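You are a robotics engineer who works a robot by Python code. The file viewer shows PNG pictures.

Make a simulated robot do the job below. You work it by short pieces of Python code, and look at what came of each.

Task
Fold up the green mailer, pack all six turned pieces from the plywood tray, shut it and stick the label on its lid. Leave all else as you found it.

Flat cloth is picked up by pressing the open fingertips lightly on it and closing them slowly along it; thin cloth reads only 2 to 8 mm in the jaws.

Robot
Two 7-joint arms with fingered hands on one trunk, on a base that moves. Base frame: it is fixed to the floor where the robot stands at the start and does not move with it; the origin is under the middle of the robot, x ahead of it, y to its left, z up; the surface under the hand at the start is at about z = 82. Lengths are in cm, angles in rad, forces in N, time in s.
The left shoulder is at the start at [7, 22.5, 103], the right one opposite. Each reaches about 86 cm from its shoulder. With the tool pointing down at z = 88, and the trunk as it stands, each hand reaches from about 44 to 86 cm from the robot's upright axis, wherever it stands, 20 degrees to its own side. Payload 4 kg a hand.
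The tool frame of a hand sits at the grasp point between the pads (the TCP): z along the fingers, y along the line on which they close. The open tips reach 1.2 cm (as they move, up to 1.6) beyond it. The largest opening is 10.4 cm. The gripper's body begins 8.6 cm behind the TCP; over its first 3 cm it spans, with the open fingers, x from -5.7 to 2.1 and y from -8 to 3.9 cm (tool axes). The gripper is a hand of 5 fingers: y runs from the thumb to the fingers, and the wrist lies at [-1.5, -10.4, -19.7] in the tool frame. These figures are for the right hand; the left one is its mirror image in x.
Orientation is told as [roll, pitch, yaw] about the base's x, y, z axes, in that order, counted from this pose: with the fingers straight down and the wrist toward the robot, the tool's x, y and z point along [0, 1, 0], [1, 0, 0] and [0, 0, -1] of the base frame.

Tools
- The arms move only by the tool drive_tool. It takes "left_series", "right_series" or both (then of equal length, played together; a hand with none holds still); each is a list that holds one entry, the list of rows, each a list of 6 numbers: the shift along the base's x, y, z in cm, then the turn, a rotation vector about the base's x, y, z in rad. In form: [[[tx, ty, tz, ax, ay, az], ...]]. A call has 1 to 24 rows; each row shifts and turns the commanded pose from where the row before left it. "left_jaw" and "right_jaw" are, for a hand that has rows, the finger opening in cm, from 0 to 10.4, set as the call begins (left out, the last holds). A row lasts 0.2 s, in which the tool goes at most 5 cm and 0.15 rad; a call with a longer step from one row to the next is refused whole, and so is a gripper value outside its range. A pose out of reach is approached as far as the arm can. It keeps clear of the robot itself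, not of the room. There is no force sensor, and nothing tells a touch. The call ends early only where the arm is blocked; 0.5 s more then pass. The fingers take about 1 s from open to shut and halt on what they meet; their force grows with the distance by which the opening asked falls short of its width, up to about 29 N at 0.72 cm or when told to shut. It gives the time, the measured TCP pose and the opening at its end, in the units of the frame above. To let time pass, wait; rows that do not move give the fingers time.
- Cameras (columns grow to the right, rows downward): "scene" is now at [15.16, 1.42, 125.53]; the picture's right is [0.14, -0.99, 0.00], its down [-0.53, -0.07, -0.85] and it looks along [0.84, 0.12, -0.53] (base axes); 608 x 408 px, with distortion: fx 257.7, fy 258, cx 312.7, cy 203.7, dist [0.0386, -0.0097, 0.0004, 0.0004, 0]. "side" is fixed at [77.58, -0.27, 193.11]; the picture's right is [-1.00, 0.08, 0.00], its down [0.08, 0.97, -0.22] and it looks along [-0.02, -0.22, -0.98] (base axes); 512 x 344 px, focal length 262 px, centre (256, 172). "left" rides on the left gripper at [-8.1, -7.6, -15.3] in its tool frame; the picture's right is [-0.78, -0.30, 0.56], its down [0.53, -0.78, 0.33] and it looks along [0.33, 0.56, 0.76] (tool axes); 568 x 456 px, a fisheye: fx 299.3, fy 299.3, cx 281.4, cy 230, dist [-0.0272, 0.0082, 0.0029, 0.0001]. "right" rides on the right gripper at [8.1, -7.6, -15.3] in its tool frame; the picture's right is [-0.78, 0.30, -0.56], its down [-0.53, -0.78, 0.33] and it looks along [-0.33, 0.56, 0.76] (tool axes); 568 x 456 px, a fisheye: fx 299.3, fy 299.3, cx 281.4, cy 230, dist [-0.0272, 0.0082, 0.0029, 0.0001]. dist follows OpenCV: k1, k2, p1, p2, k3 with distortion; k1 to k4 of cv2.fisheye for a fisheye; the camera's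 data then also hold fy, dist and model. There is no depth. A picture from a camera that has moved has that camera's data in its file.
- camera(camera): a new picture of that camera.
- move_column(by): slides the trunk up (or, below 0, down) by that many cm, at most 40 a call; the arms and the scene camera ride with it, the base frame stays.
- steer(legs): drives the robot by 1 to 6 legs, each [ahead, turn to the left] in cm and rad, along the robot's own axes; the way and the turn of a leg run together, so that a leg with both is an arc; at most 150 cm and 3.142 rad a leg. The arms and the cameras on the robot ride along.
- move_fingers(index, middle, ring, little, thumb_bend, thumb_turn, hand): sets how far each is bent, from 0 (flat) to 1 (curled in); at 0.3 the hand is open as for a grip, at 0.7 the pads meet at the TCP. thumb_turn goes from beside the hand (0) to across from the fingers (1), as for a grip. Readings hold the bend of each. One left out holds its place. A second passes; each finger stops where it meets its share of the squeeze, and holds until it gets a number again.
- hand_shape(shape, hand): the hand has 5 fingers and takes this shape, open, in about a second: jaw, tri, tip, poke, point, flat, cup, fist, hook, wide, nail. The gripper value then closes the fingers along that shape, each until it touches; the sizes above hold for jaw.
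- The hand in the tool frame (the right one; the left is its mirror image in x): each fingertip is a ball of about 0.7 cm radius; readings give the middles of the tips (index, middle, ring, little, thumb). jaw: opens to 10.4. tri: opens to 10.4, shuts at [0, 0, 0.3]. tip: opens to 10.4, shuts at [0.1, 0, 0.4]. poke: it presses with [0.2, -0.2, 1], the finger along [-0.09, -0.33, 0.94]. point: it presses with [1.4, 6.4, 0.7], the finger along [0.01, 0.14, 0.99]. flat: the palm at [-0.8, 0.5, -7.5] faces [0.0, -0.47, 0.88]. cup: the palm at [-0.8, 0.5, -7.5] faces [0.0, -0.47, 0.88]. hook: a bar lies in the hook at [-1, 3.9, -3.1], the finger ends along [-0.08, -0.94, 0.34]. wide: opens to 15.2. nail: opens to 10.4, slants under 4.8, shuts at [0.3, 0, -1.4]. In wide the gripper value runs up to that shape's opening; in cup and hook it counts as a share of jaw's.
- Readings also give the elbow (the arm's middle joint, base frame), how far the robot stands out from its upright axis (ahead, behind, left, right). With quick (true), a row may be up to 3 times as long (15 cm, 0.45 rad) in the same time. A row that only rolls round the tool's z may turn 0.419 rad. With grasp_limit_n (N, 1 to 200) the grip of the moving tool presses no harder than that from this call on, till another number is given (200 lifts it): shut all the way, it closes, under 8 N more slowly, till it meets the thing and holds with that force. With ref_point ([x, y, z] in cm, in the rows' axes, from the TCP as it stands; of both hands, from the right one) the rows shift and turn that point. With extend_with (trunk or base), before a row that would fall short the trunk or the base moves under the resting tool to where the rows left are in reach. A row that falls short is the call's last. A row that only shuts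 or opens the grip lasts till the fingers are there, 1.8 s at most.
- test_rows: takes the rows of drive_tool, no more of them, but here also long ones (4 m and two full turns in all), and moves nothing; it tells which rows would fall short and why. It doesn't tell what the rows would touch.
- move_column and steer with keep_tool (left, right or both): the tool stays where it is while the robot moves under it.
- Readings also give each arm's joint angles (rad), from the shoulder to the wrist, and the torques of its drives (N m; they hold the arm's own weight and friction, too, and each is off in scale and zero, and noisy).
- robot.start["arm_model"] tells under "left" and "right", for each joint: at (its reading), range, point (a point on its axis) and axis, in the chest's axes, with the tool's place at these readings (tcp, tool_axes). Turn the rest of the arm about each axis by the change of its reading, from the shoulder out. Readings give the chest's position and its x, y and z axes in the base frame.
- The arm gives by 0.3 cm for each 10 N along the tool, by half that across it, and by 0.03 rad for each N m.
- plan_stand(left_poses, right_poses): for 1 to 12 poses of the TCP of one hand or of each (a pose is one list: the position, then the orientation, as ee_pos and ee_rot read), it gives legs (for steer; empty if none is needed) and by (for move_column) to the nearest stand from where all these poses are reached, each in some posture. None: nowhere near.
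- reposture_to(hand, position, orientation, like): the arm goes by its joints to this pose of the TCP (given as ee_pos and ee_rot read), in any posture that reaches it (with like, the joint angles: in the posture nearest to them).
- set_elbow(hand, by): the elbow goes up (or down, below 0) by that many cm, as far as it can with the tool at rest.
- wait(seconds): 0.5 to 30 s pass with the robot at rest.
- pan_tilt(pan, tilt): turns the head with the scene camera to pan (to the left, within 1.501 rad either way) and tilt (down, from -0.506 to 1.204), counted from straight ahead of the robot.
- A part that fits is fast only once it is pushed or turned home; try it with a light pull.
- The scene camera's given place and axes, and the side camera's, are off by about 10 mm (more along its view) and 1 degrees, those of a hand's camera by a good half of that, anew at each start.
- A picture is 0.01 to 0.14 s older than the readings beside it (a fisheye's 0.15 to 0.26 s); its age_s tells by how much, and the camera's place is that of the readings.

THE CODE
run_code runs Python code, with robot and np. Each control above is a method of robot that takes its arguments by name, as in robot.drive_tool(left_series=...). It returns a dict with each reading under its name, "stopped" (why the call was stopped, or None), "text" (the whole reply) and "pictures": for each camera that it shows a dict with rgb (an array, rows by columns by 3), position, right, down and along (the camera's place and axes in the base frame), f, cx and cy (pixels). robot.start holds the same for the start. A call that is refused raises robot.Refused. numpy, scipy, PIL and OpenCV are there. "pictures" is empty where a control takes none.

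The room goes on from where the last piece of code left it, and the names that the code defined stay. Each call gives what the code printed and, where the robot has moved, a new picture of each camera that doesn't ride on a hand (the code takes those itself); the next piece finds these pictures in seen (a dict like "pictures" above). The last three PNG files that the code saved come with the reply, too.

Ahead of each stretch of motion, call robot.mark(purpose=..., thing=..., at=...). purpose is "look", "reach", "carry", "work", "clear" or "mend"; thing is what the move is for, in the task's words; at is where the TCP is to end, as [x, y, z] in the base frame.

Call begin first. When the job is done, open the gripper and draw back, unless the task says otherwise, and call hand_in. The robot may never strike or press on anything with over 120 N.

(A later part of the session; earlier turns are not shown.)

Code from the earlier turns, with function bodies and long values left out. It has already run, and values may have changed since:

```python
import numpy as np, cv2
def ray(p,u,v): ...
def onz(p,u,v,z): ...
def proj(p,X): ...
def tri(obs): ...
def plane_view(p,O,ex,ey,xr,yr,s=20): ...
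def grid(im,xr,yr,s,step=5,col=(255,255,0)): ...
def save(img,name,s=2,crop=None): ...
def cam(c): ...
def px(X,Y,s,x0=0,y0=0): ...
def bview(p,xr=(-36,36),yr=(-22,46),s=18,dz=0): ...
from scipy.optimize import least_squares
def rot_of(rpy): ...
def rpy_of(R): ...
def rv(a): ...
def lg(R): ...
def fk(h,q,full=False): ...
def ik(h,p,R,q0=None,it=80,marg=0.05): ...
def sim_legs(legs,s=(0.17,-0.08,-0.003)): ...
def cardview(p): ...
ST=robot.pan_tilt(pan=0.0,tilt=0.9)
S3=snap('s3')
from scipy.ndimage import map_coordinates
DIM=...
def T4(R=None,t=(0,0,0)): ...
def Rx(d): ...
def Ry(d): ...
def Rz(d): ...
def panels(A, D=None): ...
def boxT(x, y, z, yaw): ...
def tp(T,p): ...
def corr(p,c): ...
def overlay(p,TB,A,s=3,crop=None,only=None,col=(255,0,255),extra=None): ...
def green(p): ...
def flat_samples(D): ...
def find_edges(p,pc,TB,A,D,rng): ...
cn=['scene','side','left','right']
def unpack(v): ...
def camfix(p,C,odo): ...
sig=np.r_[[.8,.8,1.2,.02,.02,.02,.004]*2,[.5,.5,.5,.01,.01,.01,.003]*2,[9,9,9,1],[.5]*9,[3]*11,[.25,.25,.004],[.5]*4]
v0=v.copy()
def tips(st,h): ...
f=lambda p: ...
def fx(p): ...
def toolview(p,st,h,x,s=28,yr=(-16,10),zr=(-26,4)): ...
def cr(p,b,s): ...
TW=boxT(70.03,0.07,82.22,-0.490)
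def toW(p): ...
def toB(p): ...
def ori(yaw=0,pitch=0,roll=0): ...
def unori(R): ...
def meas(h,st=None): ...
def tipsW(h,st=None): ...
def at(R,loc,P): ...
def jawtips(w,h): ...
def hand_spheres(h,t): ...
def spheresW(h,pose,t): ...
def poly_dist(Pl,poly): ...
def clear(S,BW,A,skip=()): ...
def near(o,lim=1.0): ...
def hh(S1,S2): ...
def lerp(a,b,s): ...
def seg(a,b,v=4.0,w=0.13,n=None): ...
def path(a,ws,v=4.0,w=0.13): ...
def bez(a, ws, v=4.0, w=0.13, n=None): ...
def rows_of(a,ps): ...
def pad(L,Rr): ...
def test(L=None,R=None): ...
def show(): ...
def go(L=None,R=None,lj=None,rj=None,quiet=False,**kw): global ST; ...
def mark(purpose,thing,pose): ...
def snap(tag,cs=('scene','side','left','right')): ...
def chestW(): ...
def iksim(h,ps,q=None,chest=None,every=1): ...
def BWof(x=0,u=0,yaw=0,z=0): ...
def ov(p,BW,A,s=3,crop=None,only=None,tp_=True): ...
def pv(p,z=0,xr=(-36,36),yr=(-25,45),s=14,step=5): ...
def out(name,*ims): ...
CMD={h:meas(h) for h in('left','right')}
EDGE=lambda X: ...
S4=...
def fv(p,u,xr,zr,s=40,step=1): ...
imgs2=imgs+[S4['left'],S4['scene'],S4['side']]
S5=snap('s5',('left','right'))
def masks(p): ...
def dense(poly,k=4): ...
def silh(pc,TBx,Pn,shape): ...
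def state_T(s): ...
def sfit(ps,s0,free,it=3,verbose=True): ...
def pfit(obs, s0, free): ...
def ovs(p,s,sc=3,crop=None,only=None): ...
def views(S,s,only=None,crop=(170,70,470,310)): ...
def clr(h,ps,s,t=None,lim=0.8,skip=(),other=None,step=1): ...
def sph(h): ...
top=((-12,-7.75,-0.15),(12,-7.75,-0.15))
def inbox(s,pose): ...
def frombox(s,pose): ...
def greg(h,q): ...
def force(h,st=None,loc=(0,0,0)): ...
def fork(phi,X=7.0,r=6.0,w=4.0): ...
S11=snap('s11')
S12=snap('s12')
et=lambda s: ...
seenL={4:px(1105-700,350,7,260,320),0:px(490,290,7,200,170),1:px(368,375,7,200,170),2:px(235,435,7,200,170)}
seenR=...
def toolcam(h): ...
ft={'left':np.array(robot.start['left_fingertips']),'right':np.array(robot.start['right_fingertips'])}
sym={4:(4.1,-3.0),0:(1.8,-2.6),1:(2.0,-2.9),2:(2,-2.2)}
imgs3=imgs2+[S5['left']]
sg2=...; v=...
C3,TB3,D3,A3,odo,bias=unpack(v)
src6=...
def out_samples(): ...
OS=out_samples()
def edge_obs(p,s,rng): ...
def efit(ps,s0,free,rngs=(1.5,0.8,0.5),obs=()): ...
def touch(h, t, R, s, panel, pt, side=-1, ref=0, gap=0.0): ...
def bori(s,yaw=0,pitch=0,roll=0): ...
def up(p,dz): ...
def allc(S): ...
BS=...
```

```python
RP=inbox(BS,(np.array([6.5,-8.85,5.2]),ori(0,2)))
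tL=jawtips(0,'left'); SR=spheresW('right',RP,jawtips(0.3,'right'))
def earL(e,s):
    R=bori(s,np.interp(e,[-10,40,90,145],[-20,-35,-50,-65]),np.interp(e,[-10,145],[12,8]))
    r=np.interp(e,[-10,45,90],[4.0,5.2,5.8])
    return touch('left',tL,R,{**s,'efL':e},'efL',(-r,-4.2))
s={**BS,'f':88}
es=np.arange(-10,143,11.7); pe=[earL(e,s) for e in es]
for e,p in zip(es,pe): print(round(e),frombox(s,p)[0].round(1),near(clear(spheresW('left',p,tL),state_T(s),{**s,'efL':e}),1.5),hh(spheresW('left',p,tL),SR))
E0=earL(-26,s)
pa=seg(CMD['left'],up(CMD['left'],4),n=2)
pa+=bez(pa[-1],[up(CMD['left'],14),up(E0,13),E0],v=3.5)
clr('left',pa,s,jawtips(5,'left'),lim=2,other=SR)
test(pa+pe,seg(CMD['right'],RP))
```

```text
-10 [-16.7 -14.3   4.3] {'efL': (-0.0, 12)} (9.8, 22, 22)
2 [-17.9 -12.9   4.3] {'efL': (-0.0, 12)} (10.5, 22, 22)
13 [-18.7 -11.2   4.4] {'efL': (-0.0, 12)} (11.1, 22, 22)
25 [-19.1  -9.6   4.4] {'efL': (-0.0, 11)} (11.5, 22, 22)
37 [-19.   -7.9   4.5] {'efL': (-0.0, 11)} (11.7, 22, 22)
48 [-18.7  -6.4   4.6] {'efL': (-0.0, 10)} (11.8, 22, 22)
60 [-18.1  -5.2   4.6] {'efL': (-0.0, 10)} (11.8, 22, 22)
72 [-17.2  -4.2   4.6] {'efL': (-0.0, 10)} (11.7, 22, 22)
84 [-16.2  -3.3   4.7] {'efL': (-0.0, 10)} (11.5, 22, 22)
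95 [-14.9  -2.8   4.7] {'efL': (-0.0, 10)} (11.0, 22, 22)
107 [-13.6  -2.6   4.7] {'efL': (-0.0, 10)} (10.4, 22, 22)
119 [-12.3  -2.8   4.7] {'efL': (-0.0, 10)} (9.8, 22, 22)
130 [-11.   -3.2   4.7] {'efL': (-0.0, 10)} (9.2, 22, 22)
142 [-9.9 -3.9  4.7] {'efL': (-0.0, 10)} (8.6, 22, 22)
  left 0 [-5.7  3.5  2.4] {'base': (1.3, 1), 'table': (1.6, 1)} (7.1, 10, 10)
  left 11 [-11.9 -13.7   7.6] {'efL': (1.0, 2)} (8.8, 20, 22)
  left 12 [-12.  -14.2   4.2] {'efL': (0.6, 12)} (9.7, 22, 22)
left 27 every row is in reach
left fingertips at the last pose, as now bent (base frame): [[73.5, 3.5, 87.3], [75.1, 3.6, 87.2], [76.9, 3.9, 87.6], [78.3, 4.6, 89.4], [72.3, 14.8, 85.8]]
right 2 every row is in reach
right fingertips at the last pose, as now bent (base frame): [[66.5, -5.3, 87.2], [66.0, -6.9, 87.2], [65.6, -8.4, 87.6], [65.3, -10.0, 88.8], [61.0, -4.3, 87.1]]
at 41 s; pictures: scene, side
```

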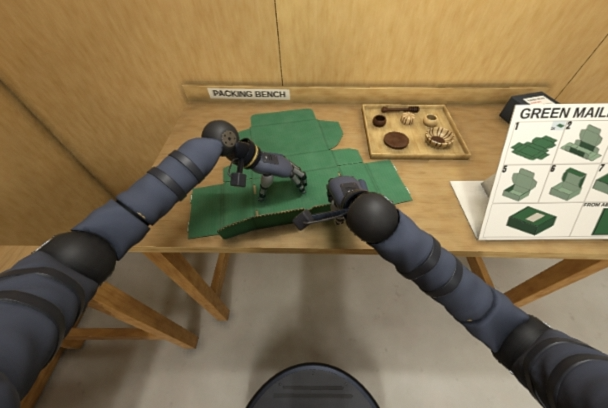

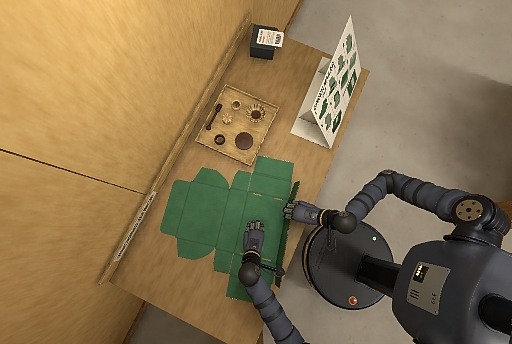

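```python
def earL(e,s):
    R=bori(s,np.interp(e,[-10,40,90,145],[-15,-35,-55,-80]),np.interp(e,[-10,145],[30,24]))
    r=np.interp(e,[-10,45,90],[4.0,5.2,5.8])
    return touch('left',tL,R,{**s,'efL':e},'efL',(-r,-4.2))
E0=earL(-10,s); E0=(E0[0]+state_T(s)[:3,:3]@np.array([0,-1.6,0]),E0[1])
pa=seg(CMD['left'],up(CMD['left'],4),n=2)
pa+=bez(pa[-1],[up(CMD['left'],14),(E0[0]+[0,-1,13],E0[1]),E0],v=3.5)
clr('left',pa,s,jawtips(2,'left'),lim=2,other=SR)
mark('reach','green mailer, front wall',RP)
go(None,seg(CMD['right'],RP,n=2),quiet=True)
go(None,[RP],rj=0,quiet=True,grasp_limit_n=20)
mark('reach','green mailer, front-left ear',E0)
go(pa[:2],quiet=True); go(pa[2:],lj=0)
print(ST['left_fingertips'],ST['right_fingertips'])
S13=snap('s13')
BS=efit(allc(S13),s,['x','u','yaw','f','efL','efR'])
views(S13,BS)
```

```text
left 0 [-5.7  3.5  2.4] {'base': (1.3, 1), 'table': (1.6, 1)} (7.2, 20, 10)
  left 12 [-14.1 -13.3   7.5] {'efL': (1.6, 2)} (11.1, 20, 22)
  left 13 [-14.3 -13.5   4.1] {'efL': (1.1, 12)} (12.9, 20, 22)
left p [-14.4  -13.23   3.92] ypr [-3.5 29.9 -0. ] err [-0.07  0.24 -0.15] [-0.2 -0.  -0. ] w 5.5 q [-0.236, 0.693, -0.576, 2.395, -0.518, -0.998, 1.03] elb [-40. -52.  12.]
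right p [ 7.57 -3.02  5.28] ypr [11.6  2.2 -0.2] err [0.09 0.18 0.08] [ 0.2 -0.2  0.1] w 0.0 q [0.55, 0.3, -0.775, 1.941, 0.213, -1.543, 0.654] elb [ 33. -31.  11.]
[[-0.56, 1.39, 0.45], [1.15, 1.46, 0.39], [2.71, 1.85, 0.01], [4.31, 1.43, -1.18], [-0.12, -5.45, 0.27]] [[0.73, 0.11, 0.37], [-1.08, 0.2, 0.32], [-2.77, 0.14, 0.12], [-4.19, 0.18, -1.22], [0.17, -1.05, 0.23]]
efit n [122, 129, 102, 88] rms 1.01 {'x': (-0.65, 0.0), 'u': (4.15, 0.0), 'yaw': (10.87, 0.0), 'f': (84.13, 0.4), 'efL': (-13.39, 2.3), 'efR': (-9.61, 0.4)}
at 48 s; pictures: scene, side, a.png, b.png
```

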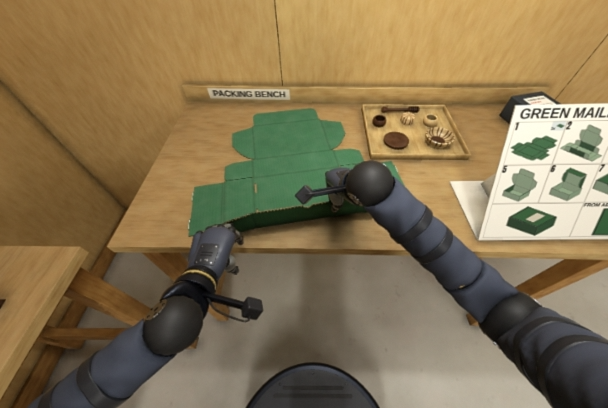

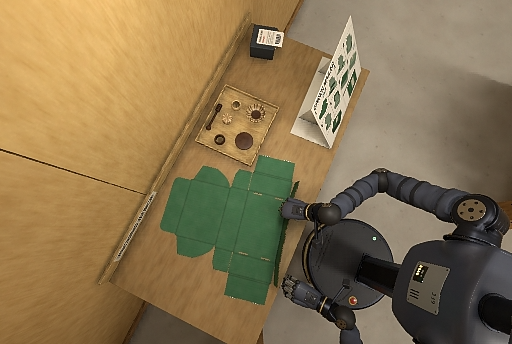

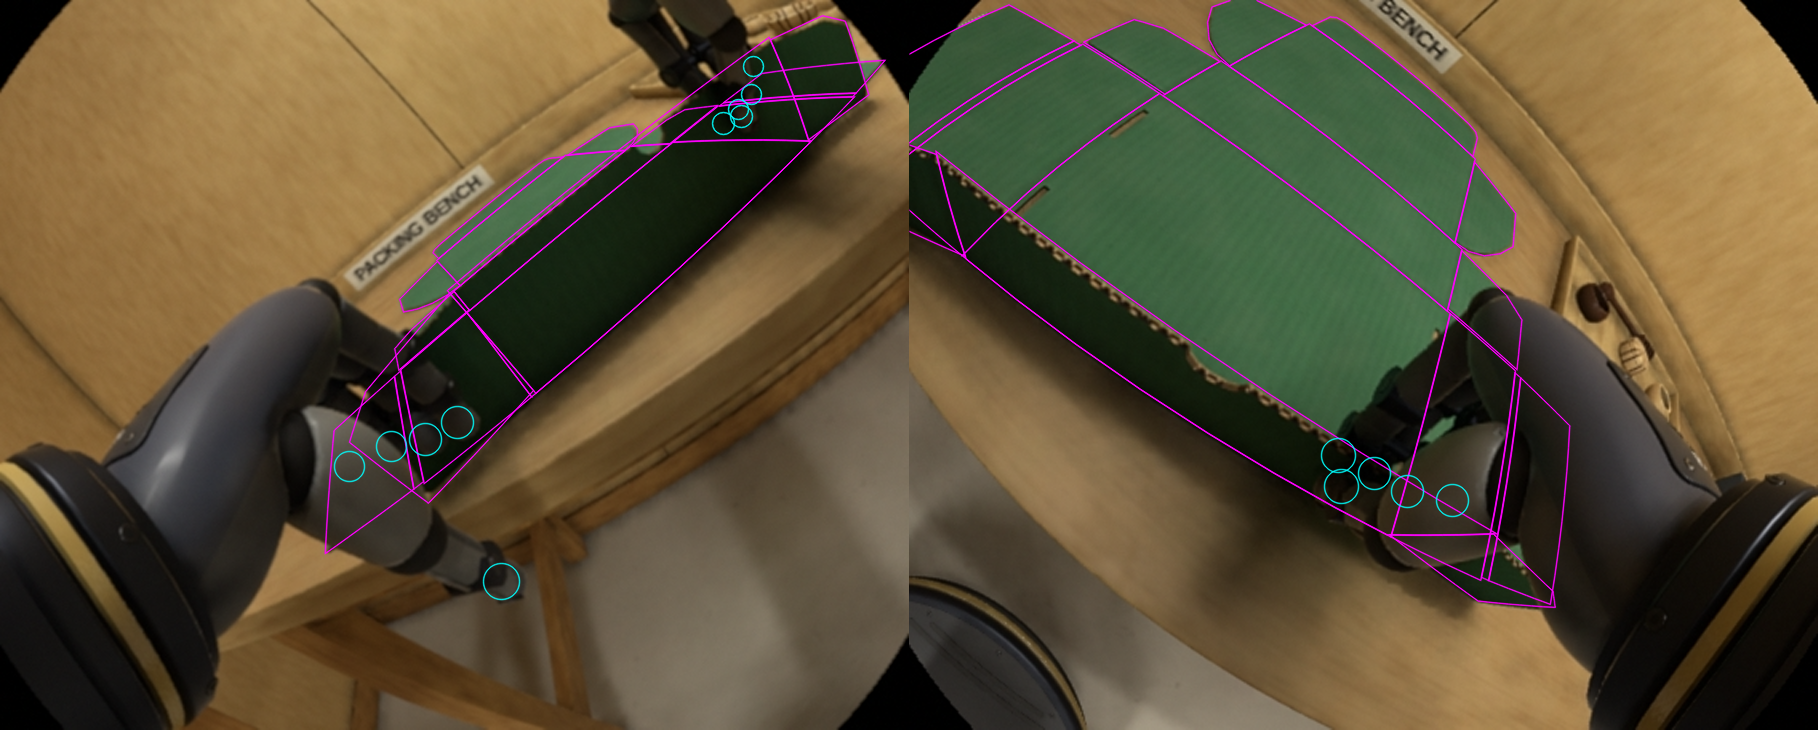

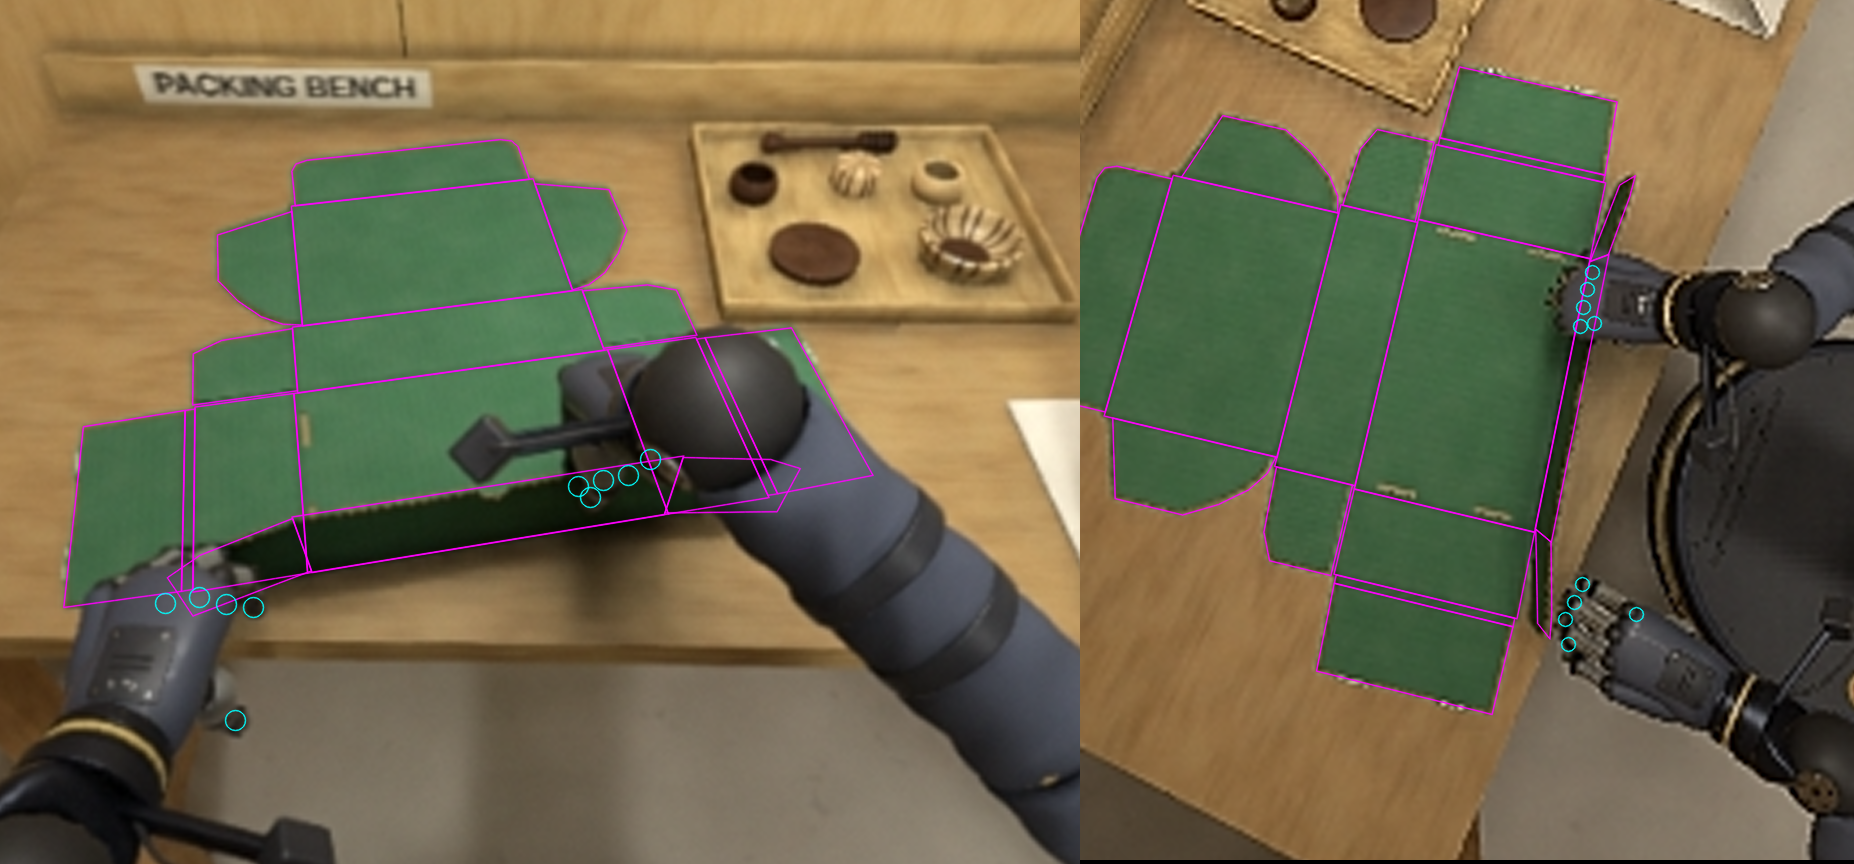

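```python
print(ST['text'])
go([CMD['left']],lj=0.6)
print(ST['left_fingertips'],ST['left_bend'])
```

```text
clock: 48.0
left_ee_pos: [65.13, 19.0, 86.14]
left_ee_rot: [-0.001, -0.521, -0.551]
left_width: 5.5
left_shape: jaw
left_bend: [0.64, 0.64, 0.62, 0.67, 0.33, 0.97]
left_fingertips: [[-0.56, 1.39, 0.45], [1.15, 1.46, 0.39], [2.71, 1.85, 0.01], [4.31, 1.43, -1.18], [-0.12, -5.45, 0.27]]
left_joint angles: [-0.236, 0.693, -0.576, 2.395, -0.518, -0.998, 1.03]
left_joint torques: [3.36, 4.0, 3.03, 6.22, -0.74, 0.58, 0.01]
left_elbow: [42.92, 60.13, 94.07]
right_ee_pos: [63.8, -5.19, 87.5]
right_ee_rot: [-0.004, -0.038, -0.288]
right_width: 0.0
right_shape: jaw
right_bend: [0.71, 0.71, 0.71, 0.72, 0.66, 1.0]
right_fingertips: [[0.73, 0.11, 0.37], [-1.08, 0.2, 0.32], [-2.77, 0.14, 0.12], [-4.19, 0.18, -1.22], [0.17, -1.05, 0.23]]
right_joint angles: [0.55, 0.3, -0.775, 1.941, 0.213, -1.543, 0.654]
right_joint torques: [12.99, -1.7, 3.9, 4.55, -0.59, 0.54, 0.11]
right_elbow: [27.13, -14.96, 93.36]
left joints allow a turn about the tool's z of: [5.411, -1.222]
trunk travel left (down, up): [-69.3, 24.7]
robot x, y, heading: [20.24, 23.9, -0.5]
stands out: [56.7, 27.0, 50.5, 38.2]
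chest position: [20.23, 23.86, 119.84]
chest axes: [[0.877, -0.4805, 0.0001], [0.4805, 0.877, -0.0001], [0.0, 0.0001, 1.0]]
head pan, tilt: [-0.002, 0.899]
left p [-14.4  -13.2    3.96] ypr [-3.5 29.8 -0. ] err [-0.08  0.27 -0.11] [-0.2 -0.  -0. ] w 0.54 q [-0.234, 0.693, -0.576, 2.396, -0.515, -1.0, 1.026] elb [-40. -52.  12.]
right p [ 7.59 -3.01  5.26] ypr [11.4  2.2 -0.2] err [0.1  0.19 0.06] [ 0.2 -0.1 -0.1] w 0.0 q [0.55, 0.3, -0.775, 1.939, 0.213, -1.543, 0.656] elb [ 34. -31.  11.]
[[-0.59, 1.05, 0.41], [1.05, 1.03, 0.44], [2.69, 0.98, 0.1], [4.33, 1.14, -1.27], [0.03, -1.14, 0.28]] [0.68, 0.68, 0.68, 0.68, 0.68, 1.0]
at 51 s; pictures: scene, side
```

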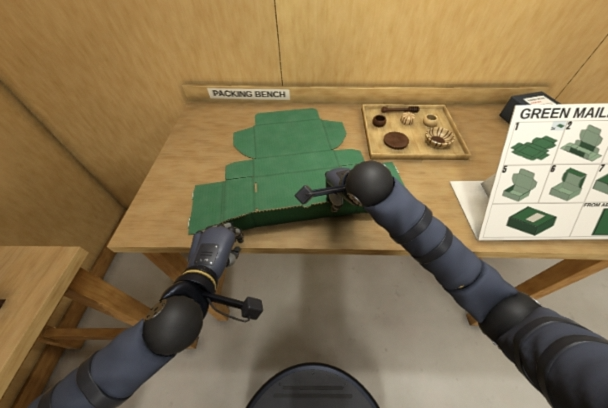

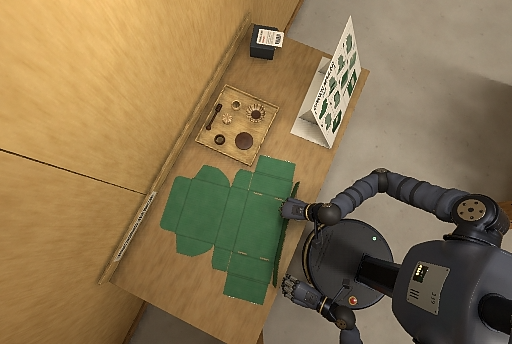

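```python
tL=np.array(ST['left_fingertips']); s={**BS,'f':86}
es=np.linspace(-10,140,14); pe=[earL(e,s) for e in es]
mark('work','green mailer, front-left ear',pe[-1])
go(path(CMD['left'],pe))
print(force('left'),force('right'))
S14=snap('s14')
BS=efit(allc(S14),{**BS,'efL':138},['x','u','yaw','f','efR'])
views(S14,BS)
```

```text
left p [-10.09  -1.59   4.32] ypr [-67.1  24.5  -0.2] err [-0.15  0.07 -0.13] [-0.1 -0.3 -0.2] w 0.55 q [1.744, 0.766, -2.477, 1.677, 0.784, 0.394, 0.654] elb [-42. -23.  40.]
right p [ 7.58 -3.06  5.13] ypr [11.3  2.2 -0.3] err [ 0.1   0.14 -0.07] [ 0.3 -0.2 -0.2] w 0.0 q [0.564, 0.307, -0.784, 1.944, 0.222, -1.552, 0.668] elb [ 34. -30.  11.]
[ 0.5  0.6 -1. ] [ 2.   0.6 -0.4]
efit n [56, 102, 31, 41] rms 2.3 {'x': (0.42, 0.0), 'u': (4.79, 0.0), 'yaw': (5.5, 0.1), 'f': (87.22, 0.7), 'efR': (-10.59, 0.5)}
at 55 s; pictures: scene, side, a.png, b.png
```

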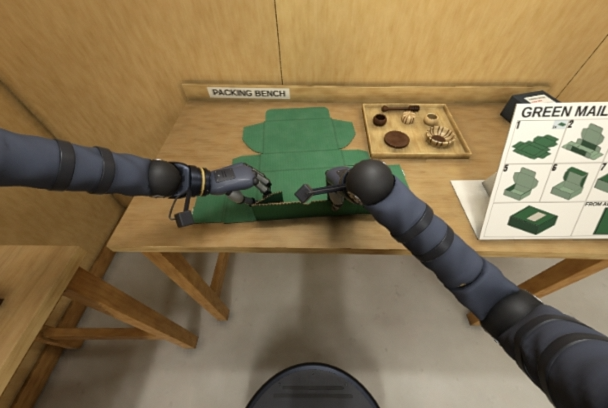

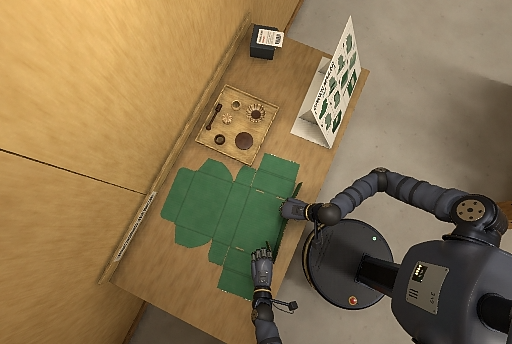

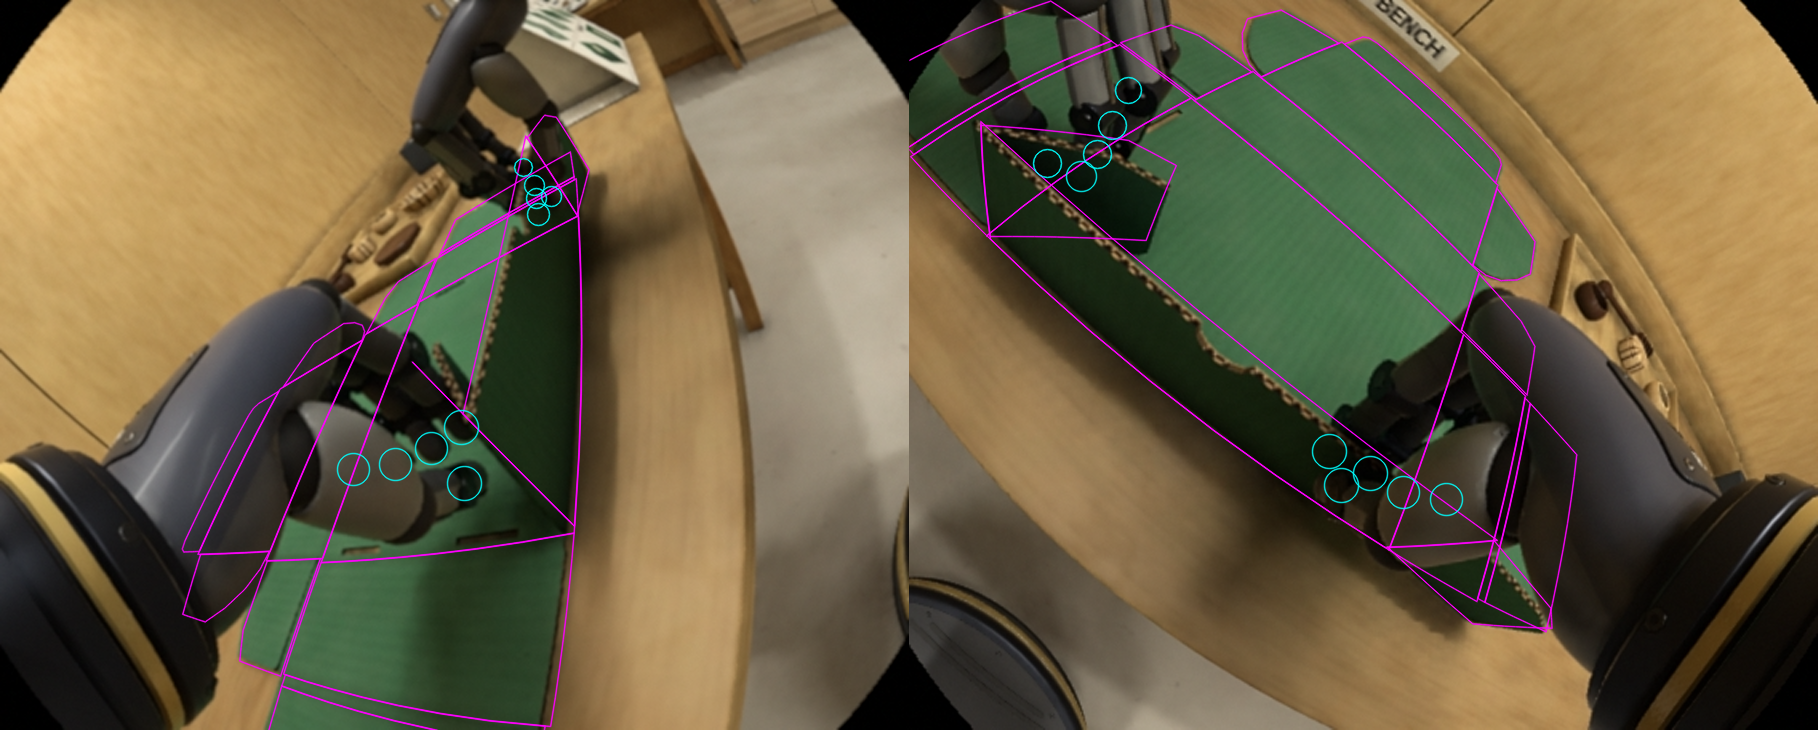

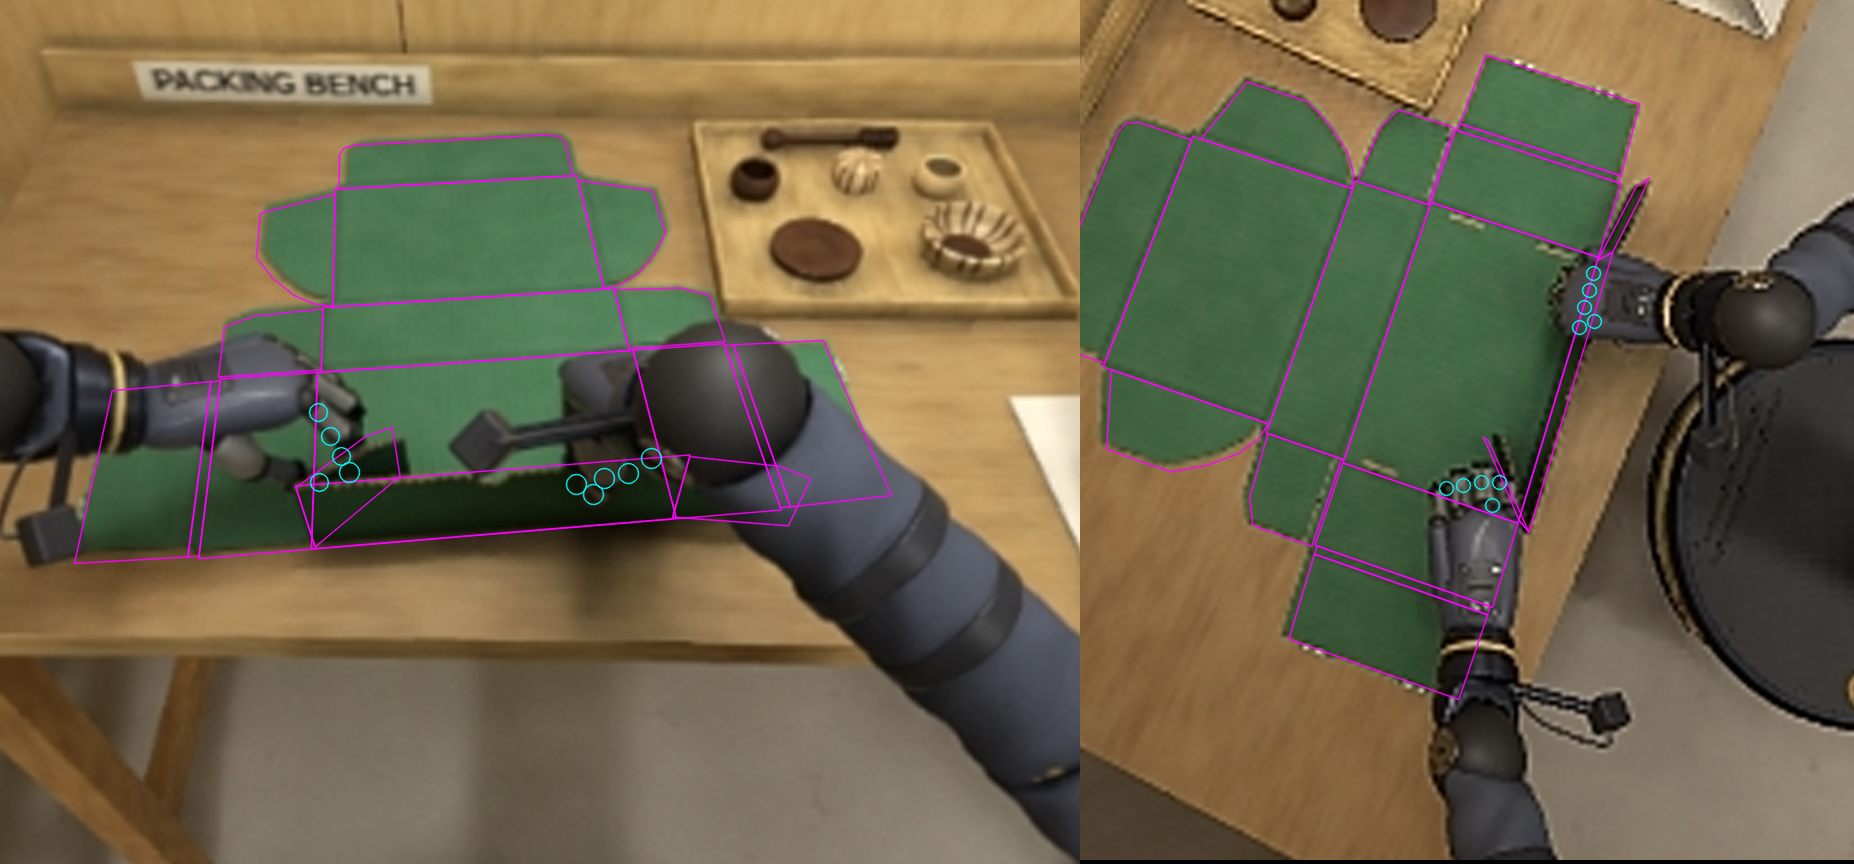

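```python
BS=efit(allc(S14),{**BS,'efL':145},['x','u','yaw','f','efR','efL'],obs=[(S14['right'],'efL',(-8.18,-6.1,-.15),px(1168-909,186,1.6)),(S14['left'],'efL',(-8.18,-6.1,-.15),px(437,346,1.6))])
s=dict(BS); e0=BS['efL']
print(near(clear(sph('left'),state_T(s),s),1.5))
def about(s,panel,pose,deg,axis):
    # turn a pose about a hinge of the panel (its own x or y axis through its origin)
    M=state_T(s)@panels(s)[panel][0]; Rm=rv(M[:3,axis]*np.radians(deg)); return (M[:3,3]+Rm@(pose[0]-M[:3,3]),Rm@pose[1])
p1=(about(s,'efL',CMD['left'],155-e0,1)[0],CMD['left'][1]); print(frombox(s,CMD['left'])[0],frombox(s,p1)[0])
mark('work','green mailer, front-left ear',p1)
go(seg(CMD['left'],p1,n=2)); print(force('left'),force('right'))
S15=snap('s15')
views(S15,{**BS,'efL':155},only=['f','efL','base','l'])
```

```text
efit n [109, 118, 57, 93] rms 1.11 {'x': (0.34, 0.0), 'u': (5.01, 0.0), 'yaw': (4.7, 0.1), 'f': (85.36, 0.5), 'efR': (-9.79, 0.4), 'efL': (149.68, 0.6)}
{'efL': (-0.1, 10)}
[-10.79   -5.803   4.455] [-10.506  -5.993   4.44 ]
left p [-9.63 -1.61  4.31] ypr [-67.   24.4  -0.2] err [ 0.02  0.22 -0.13] [-0.1 -0.2 -0.2] w 0.47 q [1.717, 0.785, -2.429, 1.686, 0.726, 0.365, 0.691] elb [-42. -23.  40.]
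right p [ 7.61 -3.07  5.15] ypr [11.4  2.2 -0.1] err [ 0.12  0.13 -0.05] [ 0.2 -0.  -0.1] w 0.0 q [0.56, 0.307, -0.784, 1.944, 0.22, -1.55, 0.668] elb [ 34. -30.  11.]
[-1.2 -0.5  0.3] [ 0.9 -0.6  0.7]
at 56 s; pictures: scene, side, a.png, b.png
```

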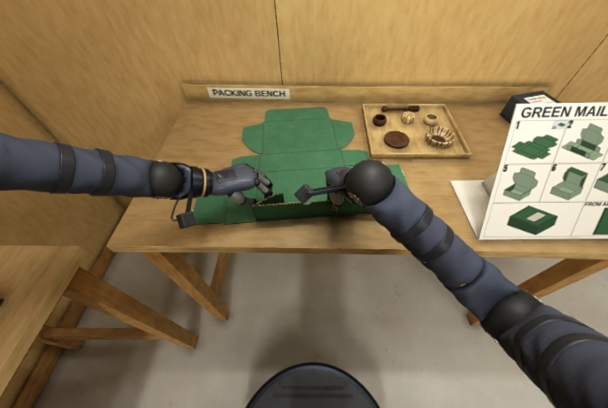

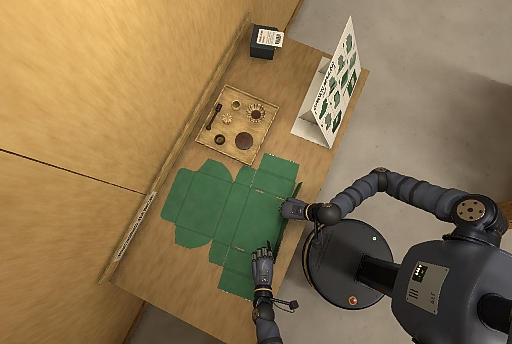

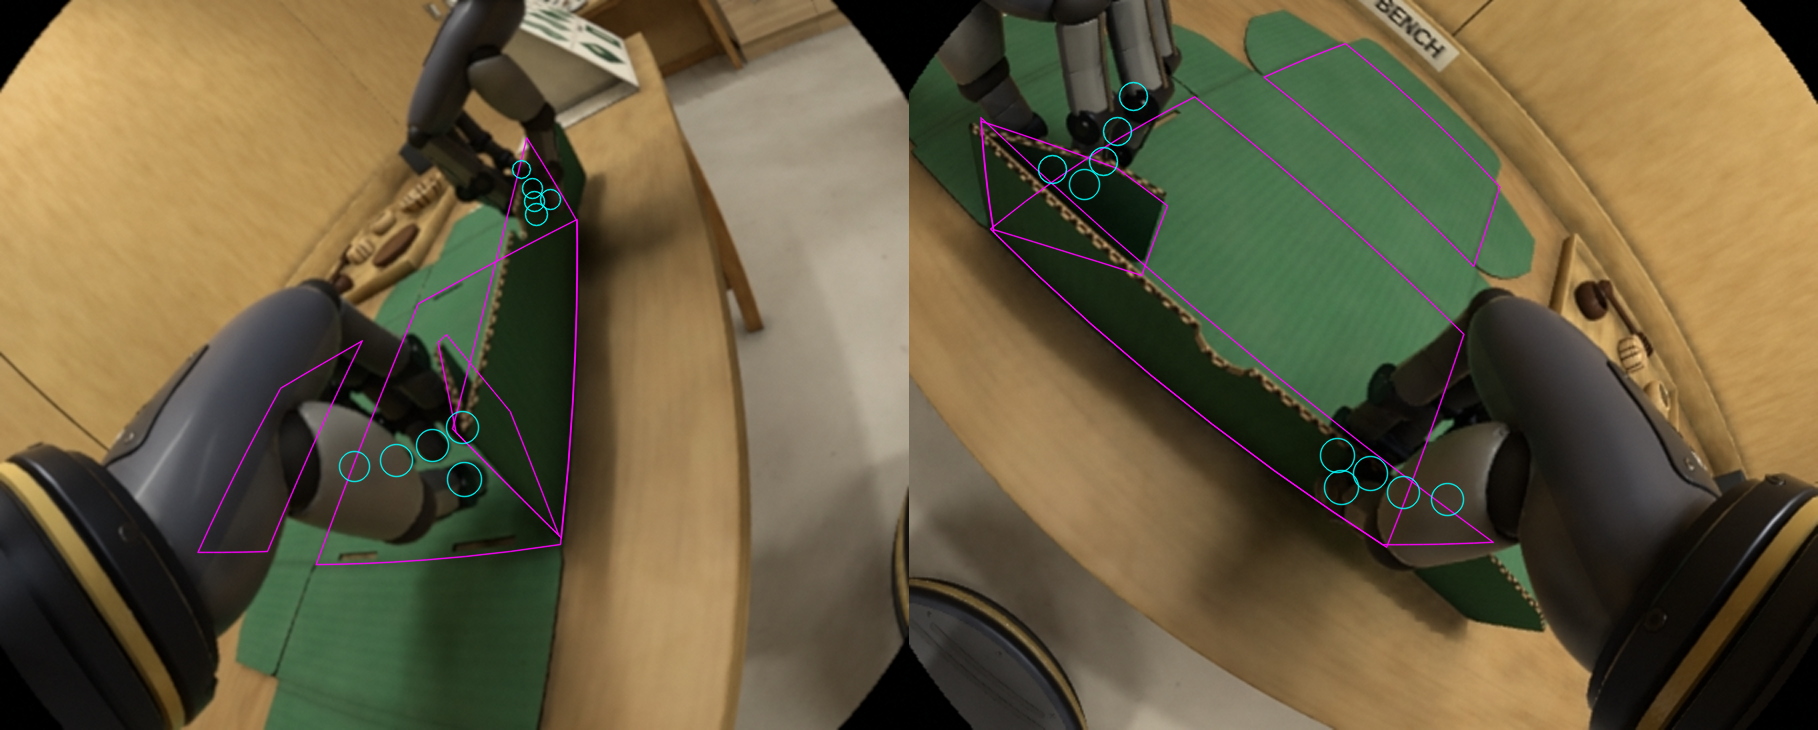

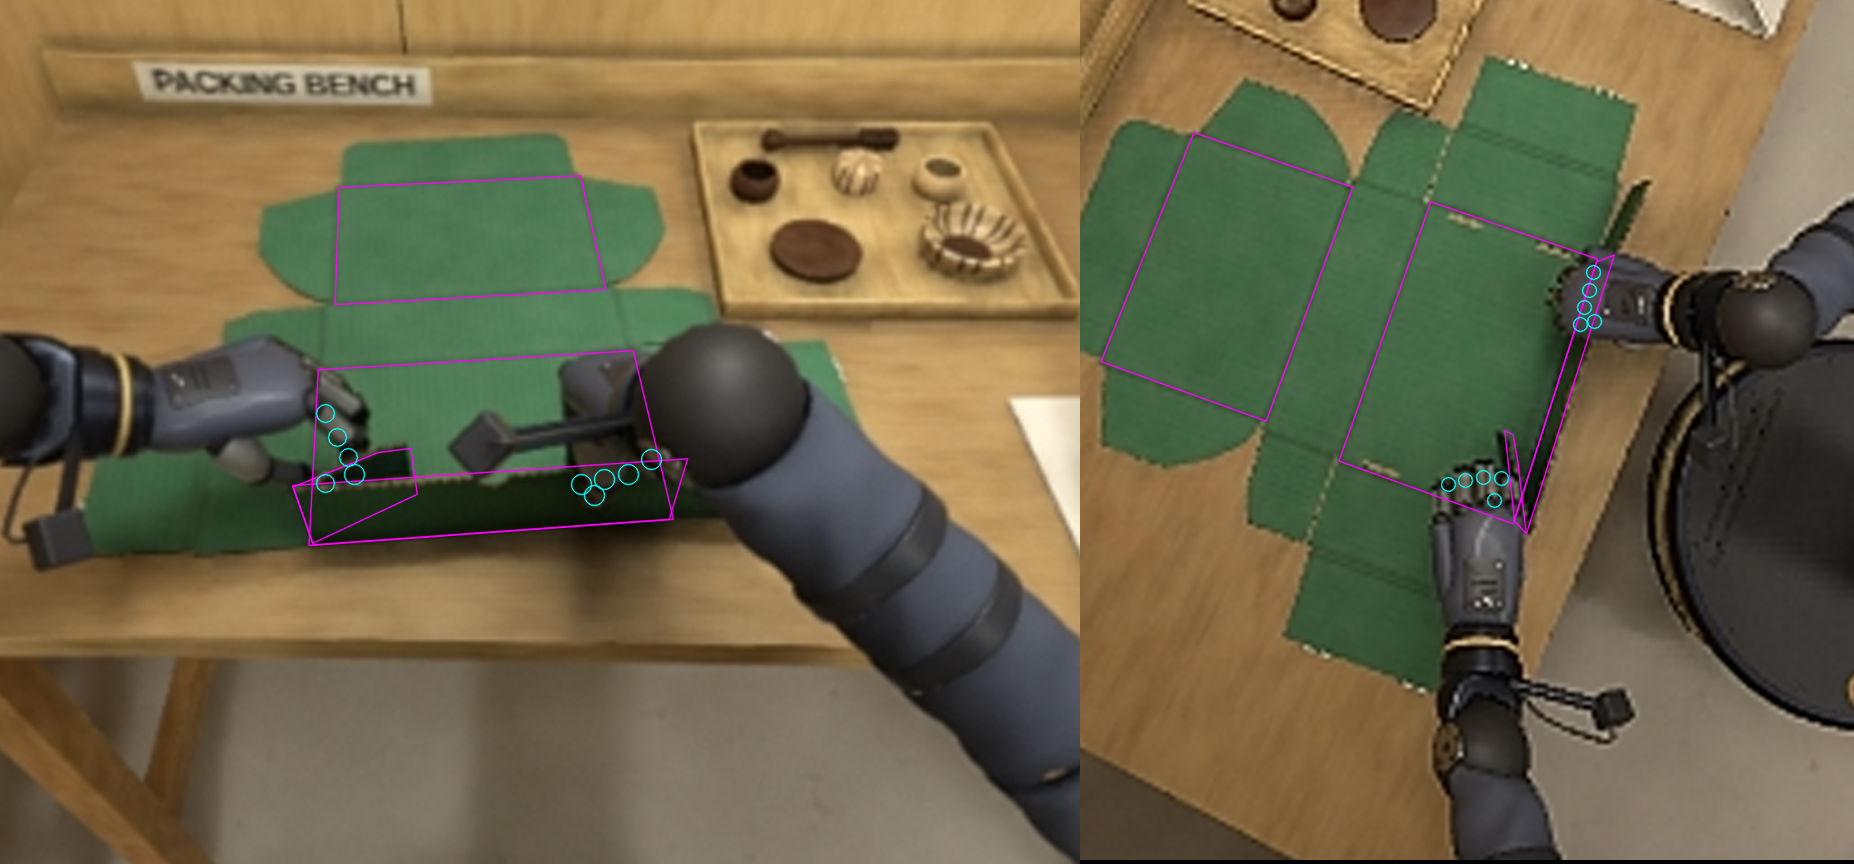

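```python
s={**BS,'efL':152}
c=CMD['left']; ret=[(about(s,'efL',c,-d,1)[0]+[0,0,dz],c[1]) for d,dz in((25,0.2),(50,0.5),(75,1.2))]
LW=(np.array([-24,-12,15.]),ori(-35,20))
pa=ret+bez(ret[-1],[(ret[-1][0]+[-3,0,9],c[1]),LW],v=3.5)
clr('left',pa[2:],{**s,'efL':85},lim=1.5); test(pa)
mark('clear','green mailer, front-left ear',LW)
go(pa)
S16=snap('s16')
BS=efit(allc(S16),{**BS,'efL':85},['x','u','yaw','f','efR'])
views(S16,BS)
```

```text
left 0 [-14.1  -2.3   5.6] {'efL': (-0.3, 10)} 
  left 1 [-15.4  -2.6   8.7] {'efL': (1.4, 0)} 
left 9 left hand would fall short: row 9 (row 9: joint 3, 7 at its end (1 is at the shoulder); short by 2.6 cm and 0.14 rad; another posture of the arm reaches the last pose; with extend_with the robot looks for a place from which the rows are in reach)
left fingertips at the last pose, as now bent (base frame): [[70.8, 25.7, 97.1], [72.3, 26.4, 97.1], [73.7, 27.2, 97.5], [74.9, 28.1, 98.7], [70.5, 27.7, 96.5]]
left p [-22.62  -9.64  14.78] ypr [-42.3  20.9  -0.4] err [ 1.38  2.36 -0.22] [ 0.5 -0.9 -7.3] w 0.54 q [2.278, 1.562, -2.571, 2.234, -1.641, 0.328, 3.026] elb [-53. -45.  37.]
right p [ 7.58 -3.06  5.15] ypr [11.3  2.2 -0.1] err [ 0.1   0.14 -0.05] [ 0.2 -0.  -0.1] w 0.0 q [0.56, 0.305, -0.784, 1.944, 0.22, -1.548, 0.67] elb [ 34. -30.  11.]
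efit n [124, 130, 100, 103] rms 0.92 {'x': (0.14, 0.0), 'u': (4.88, 0.0), 'yaw': (5.68, 0.0), 'f': (84.4, 0.4), 'efR': (-9.74, 0.4)}
at 59 s; pictures: scene, side, a.png, b.png
```

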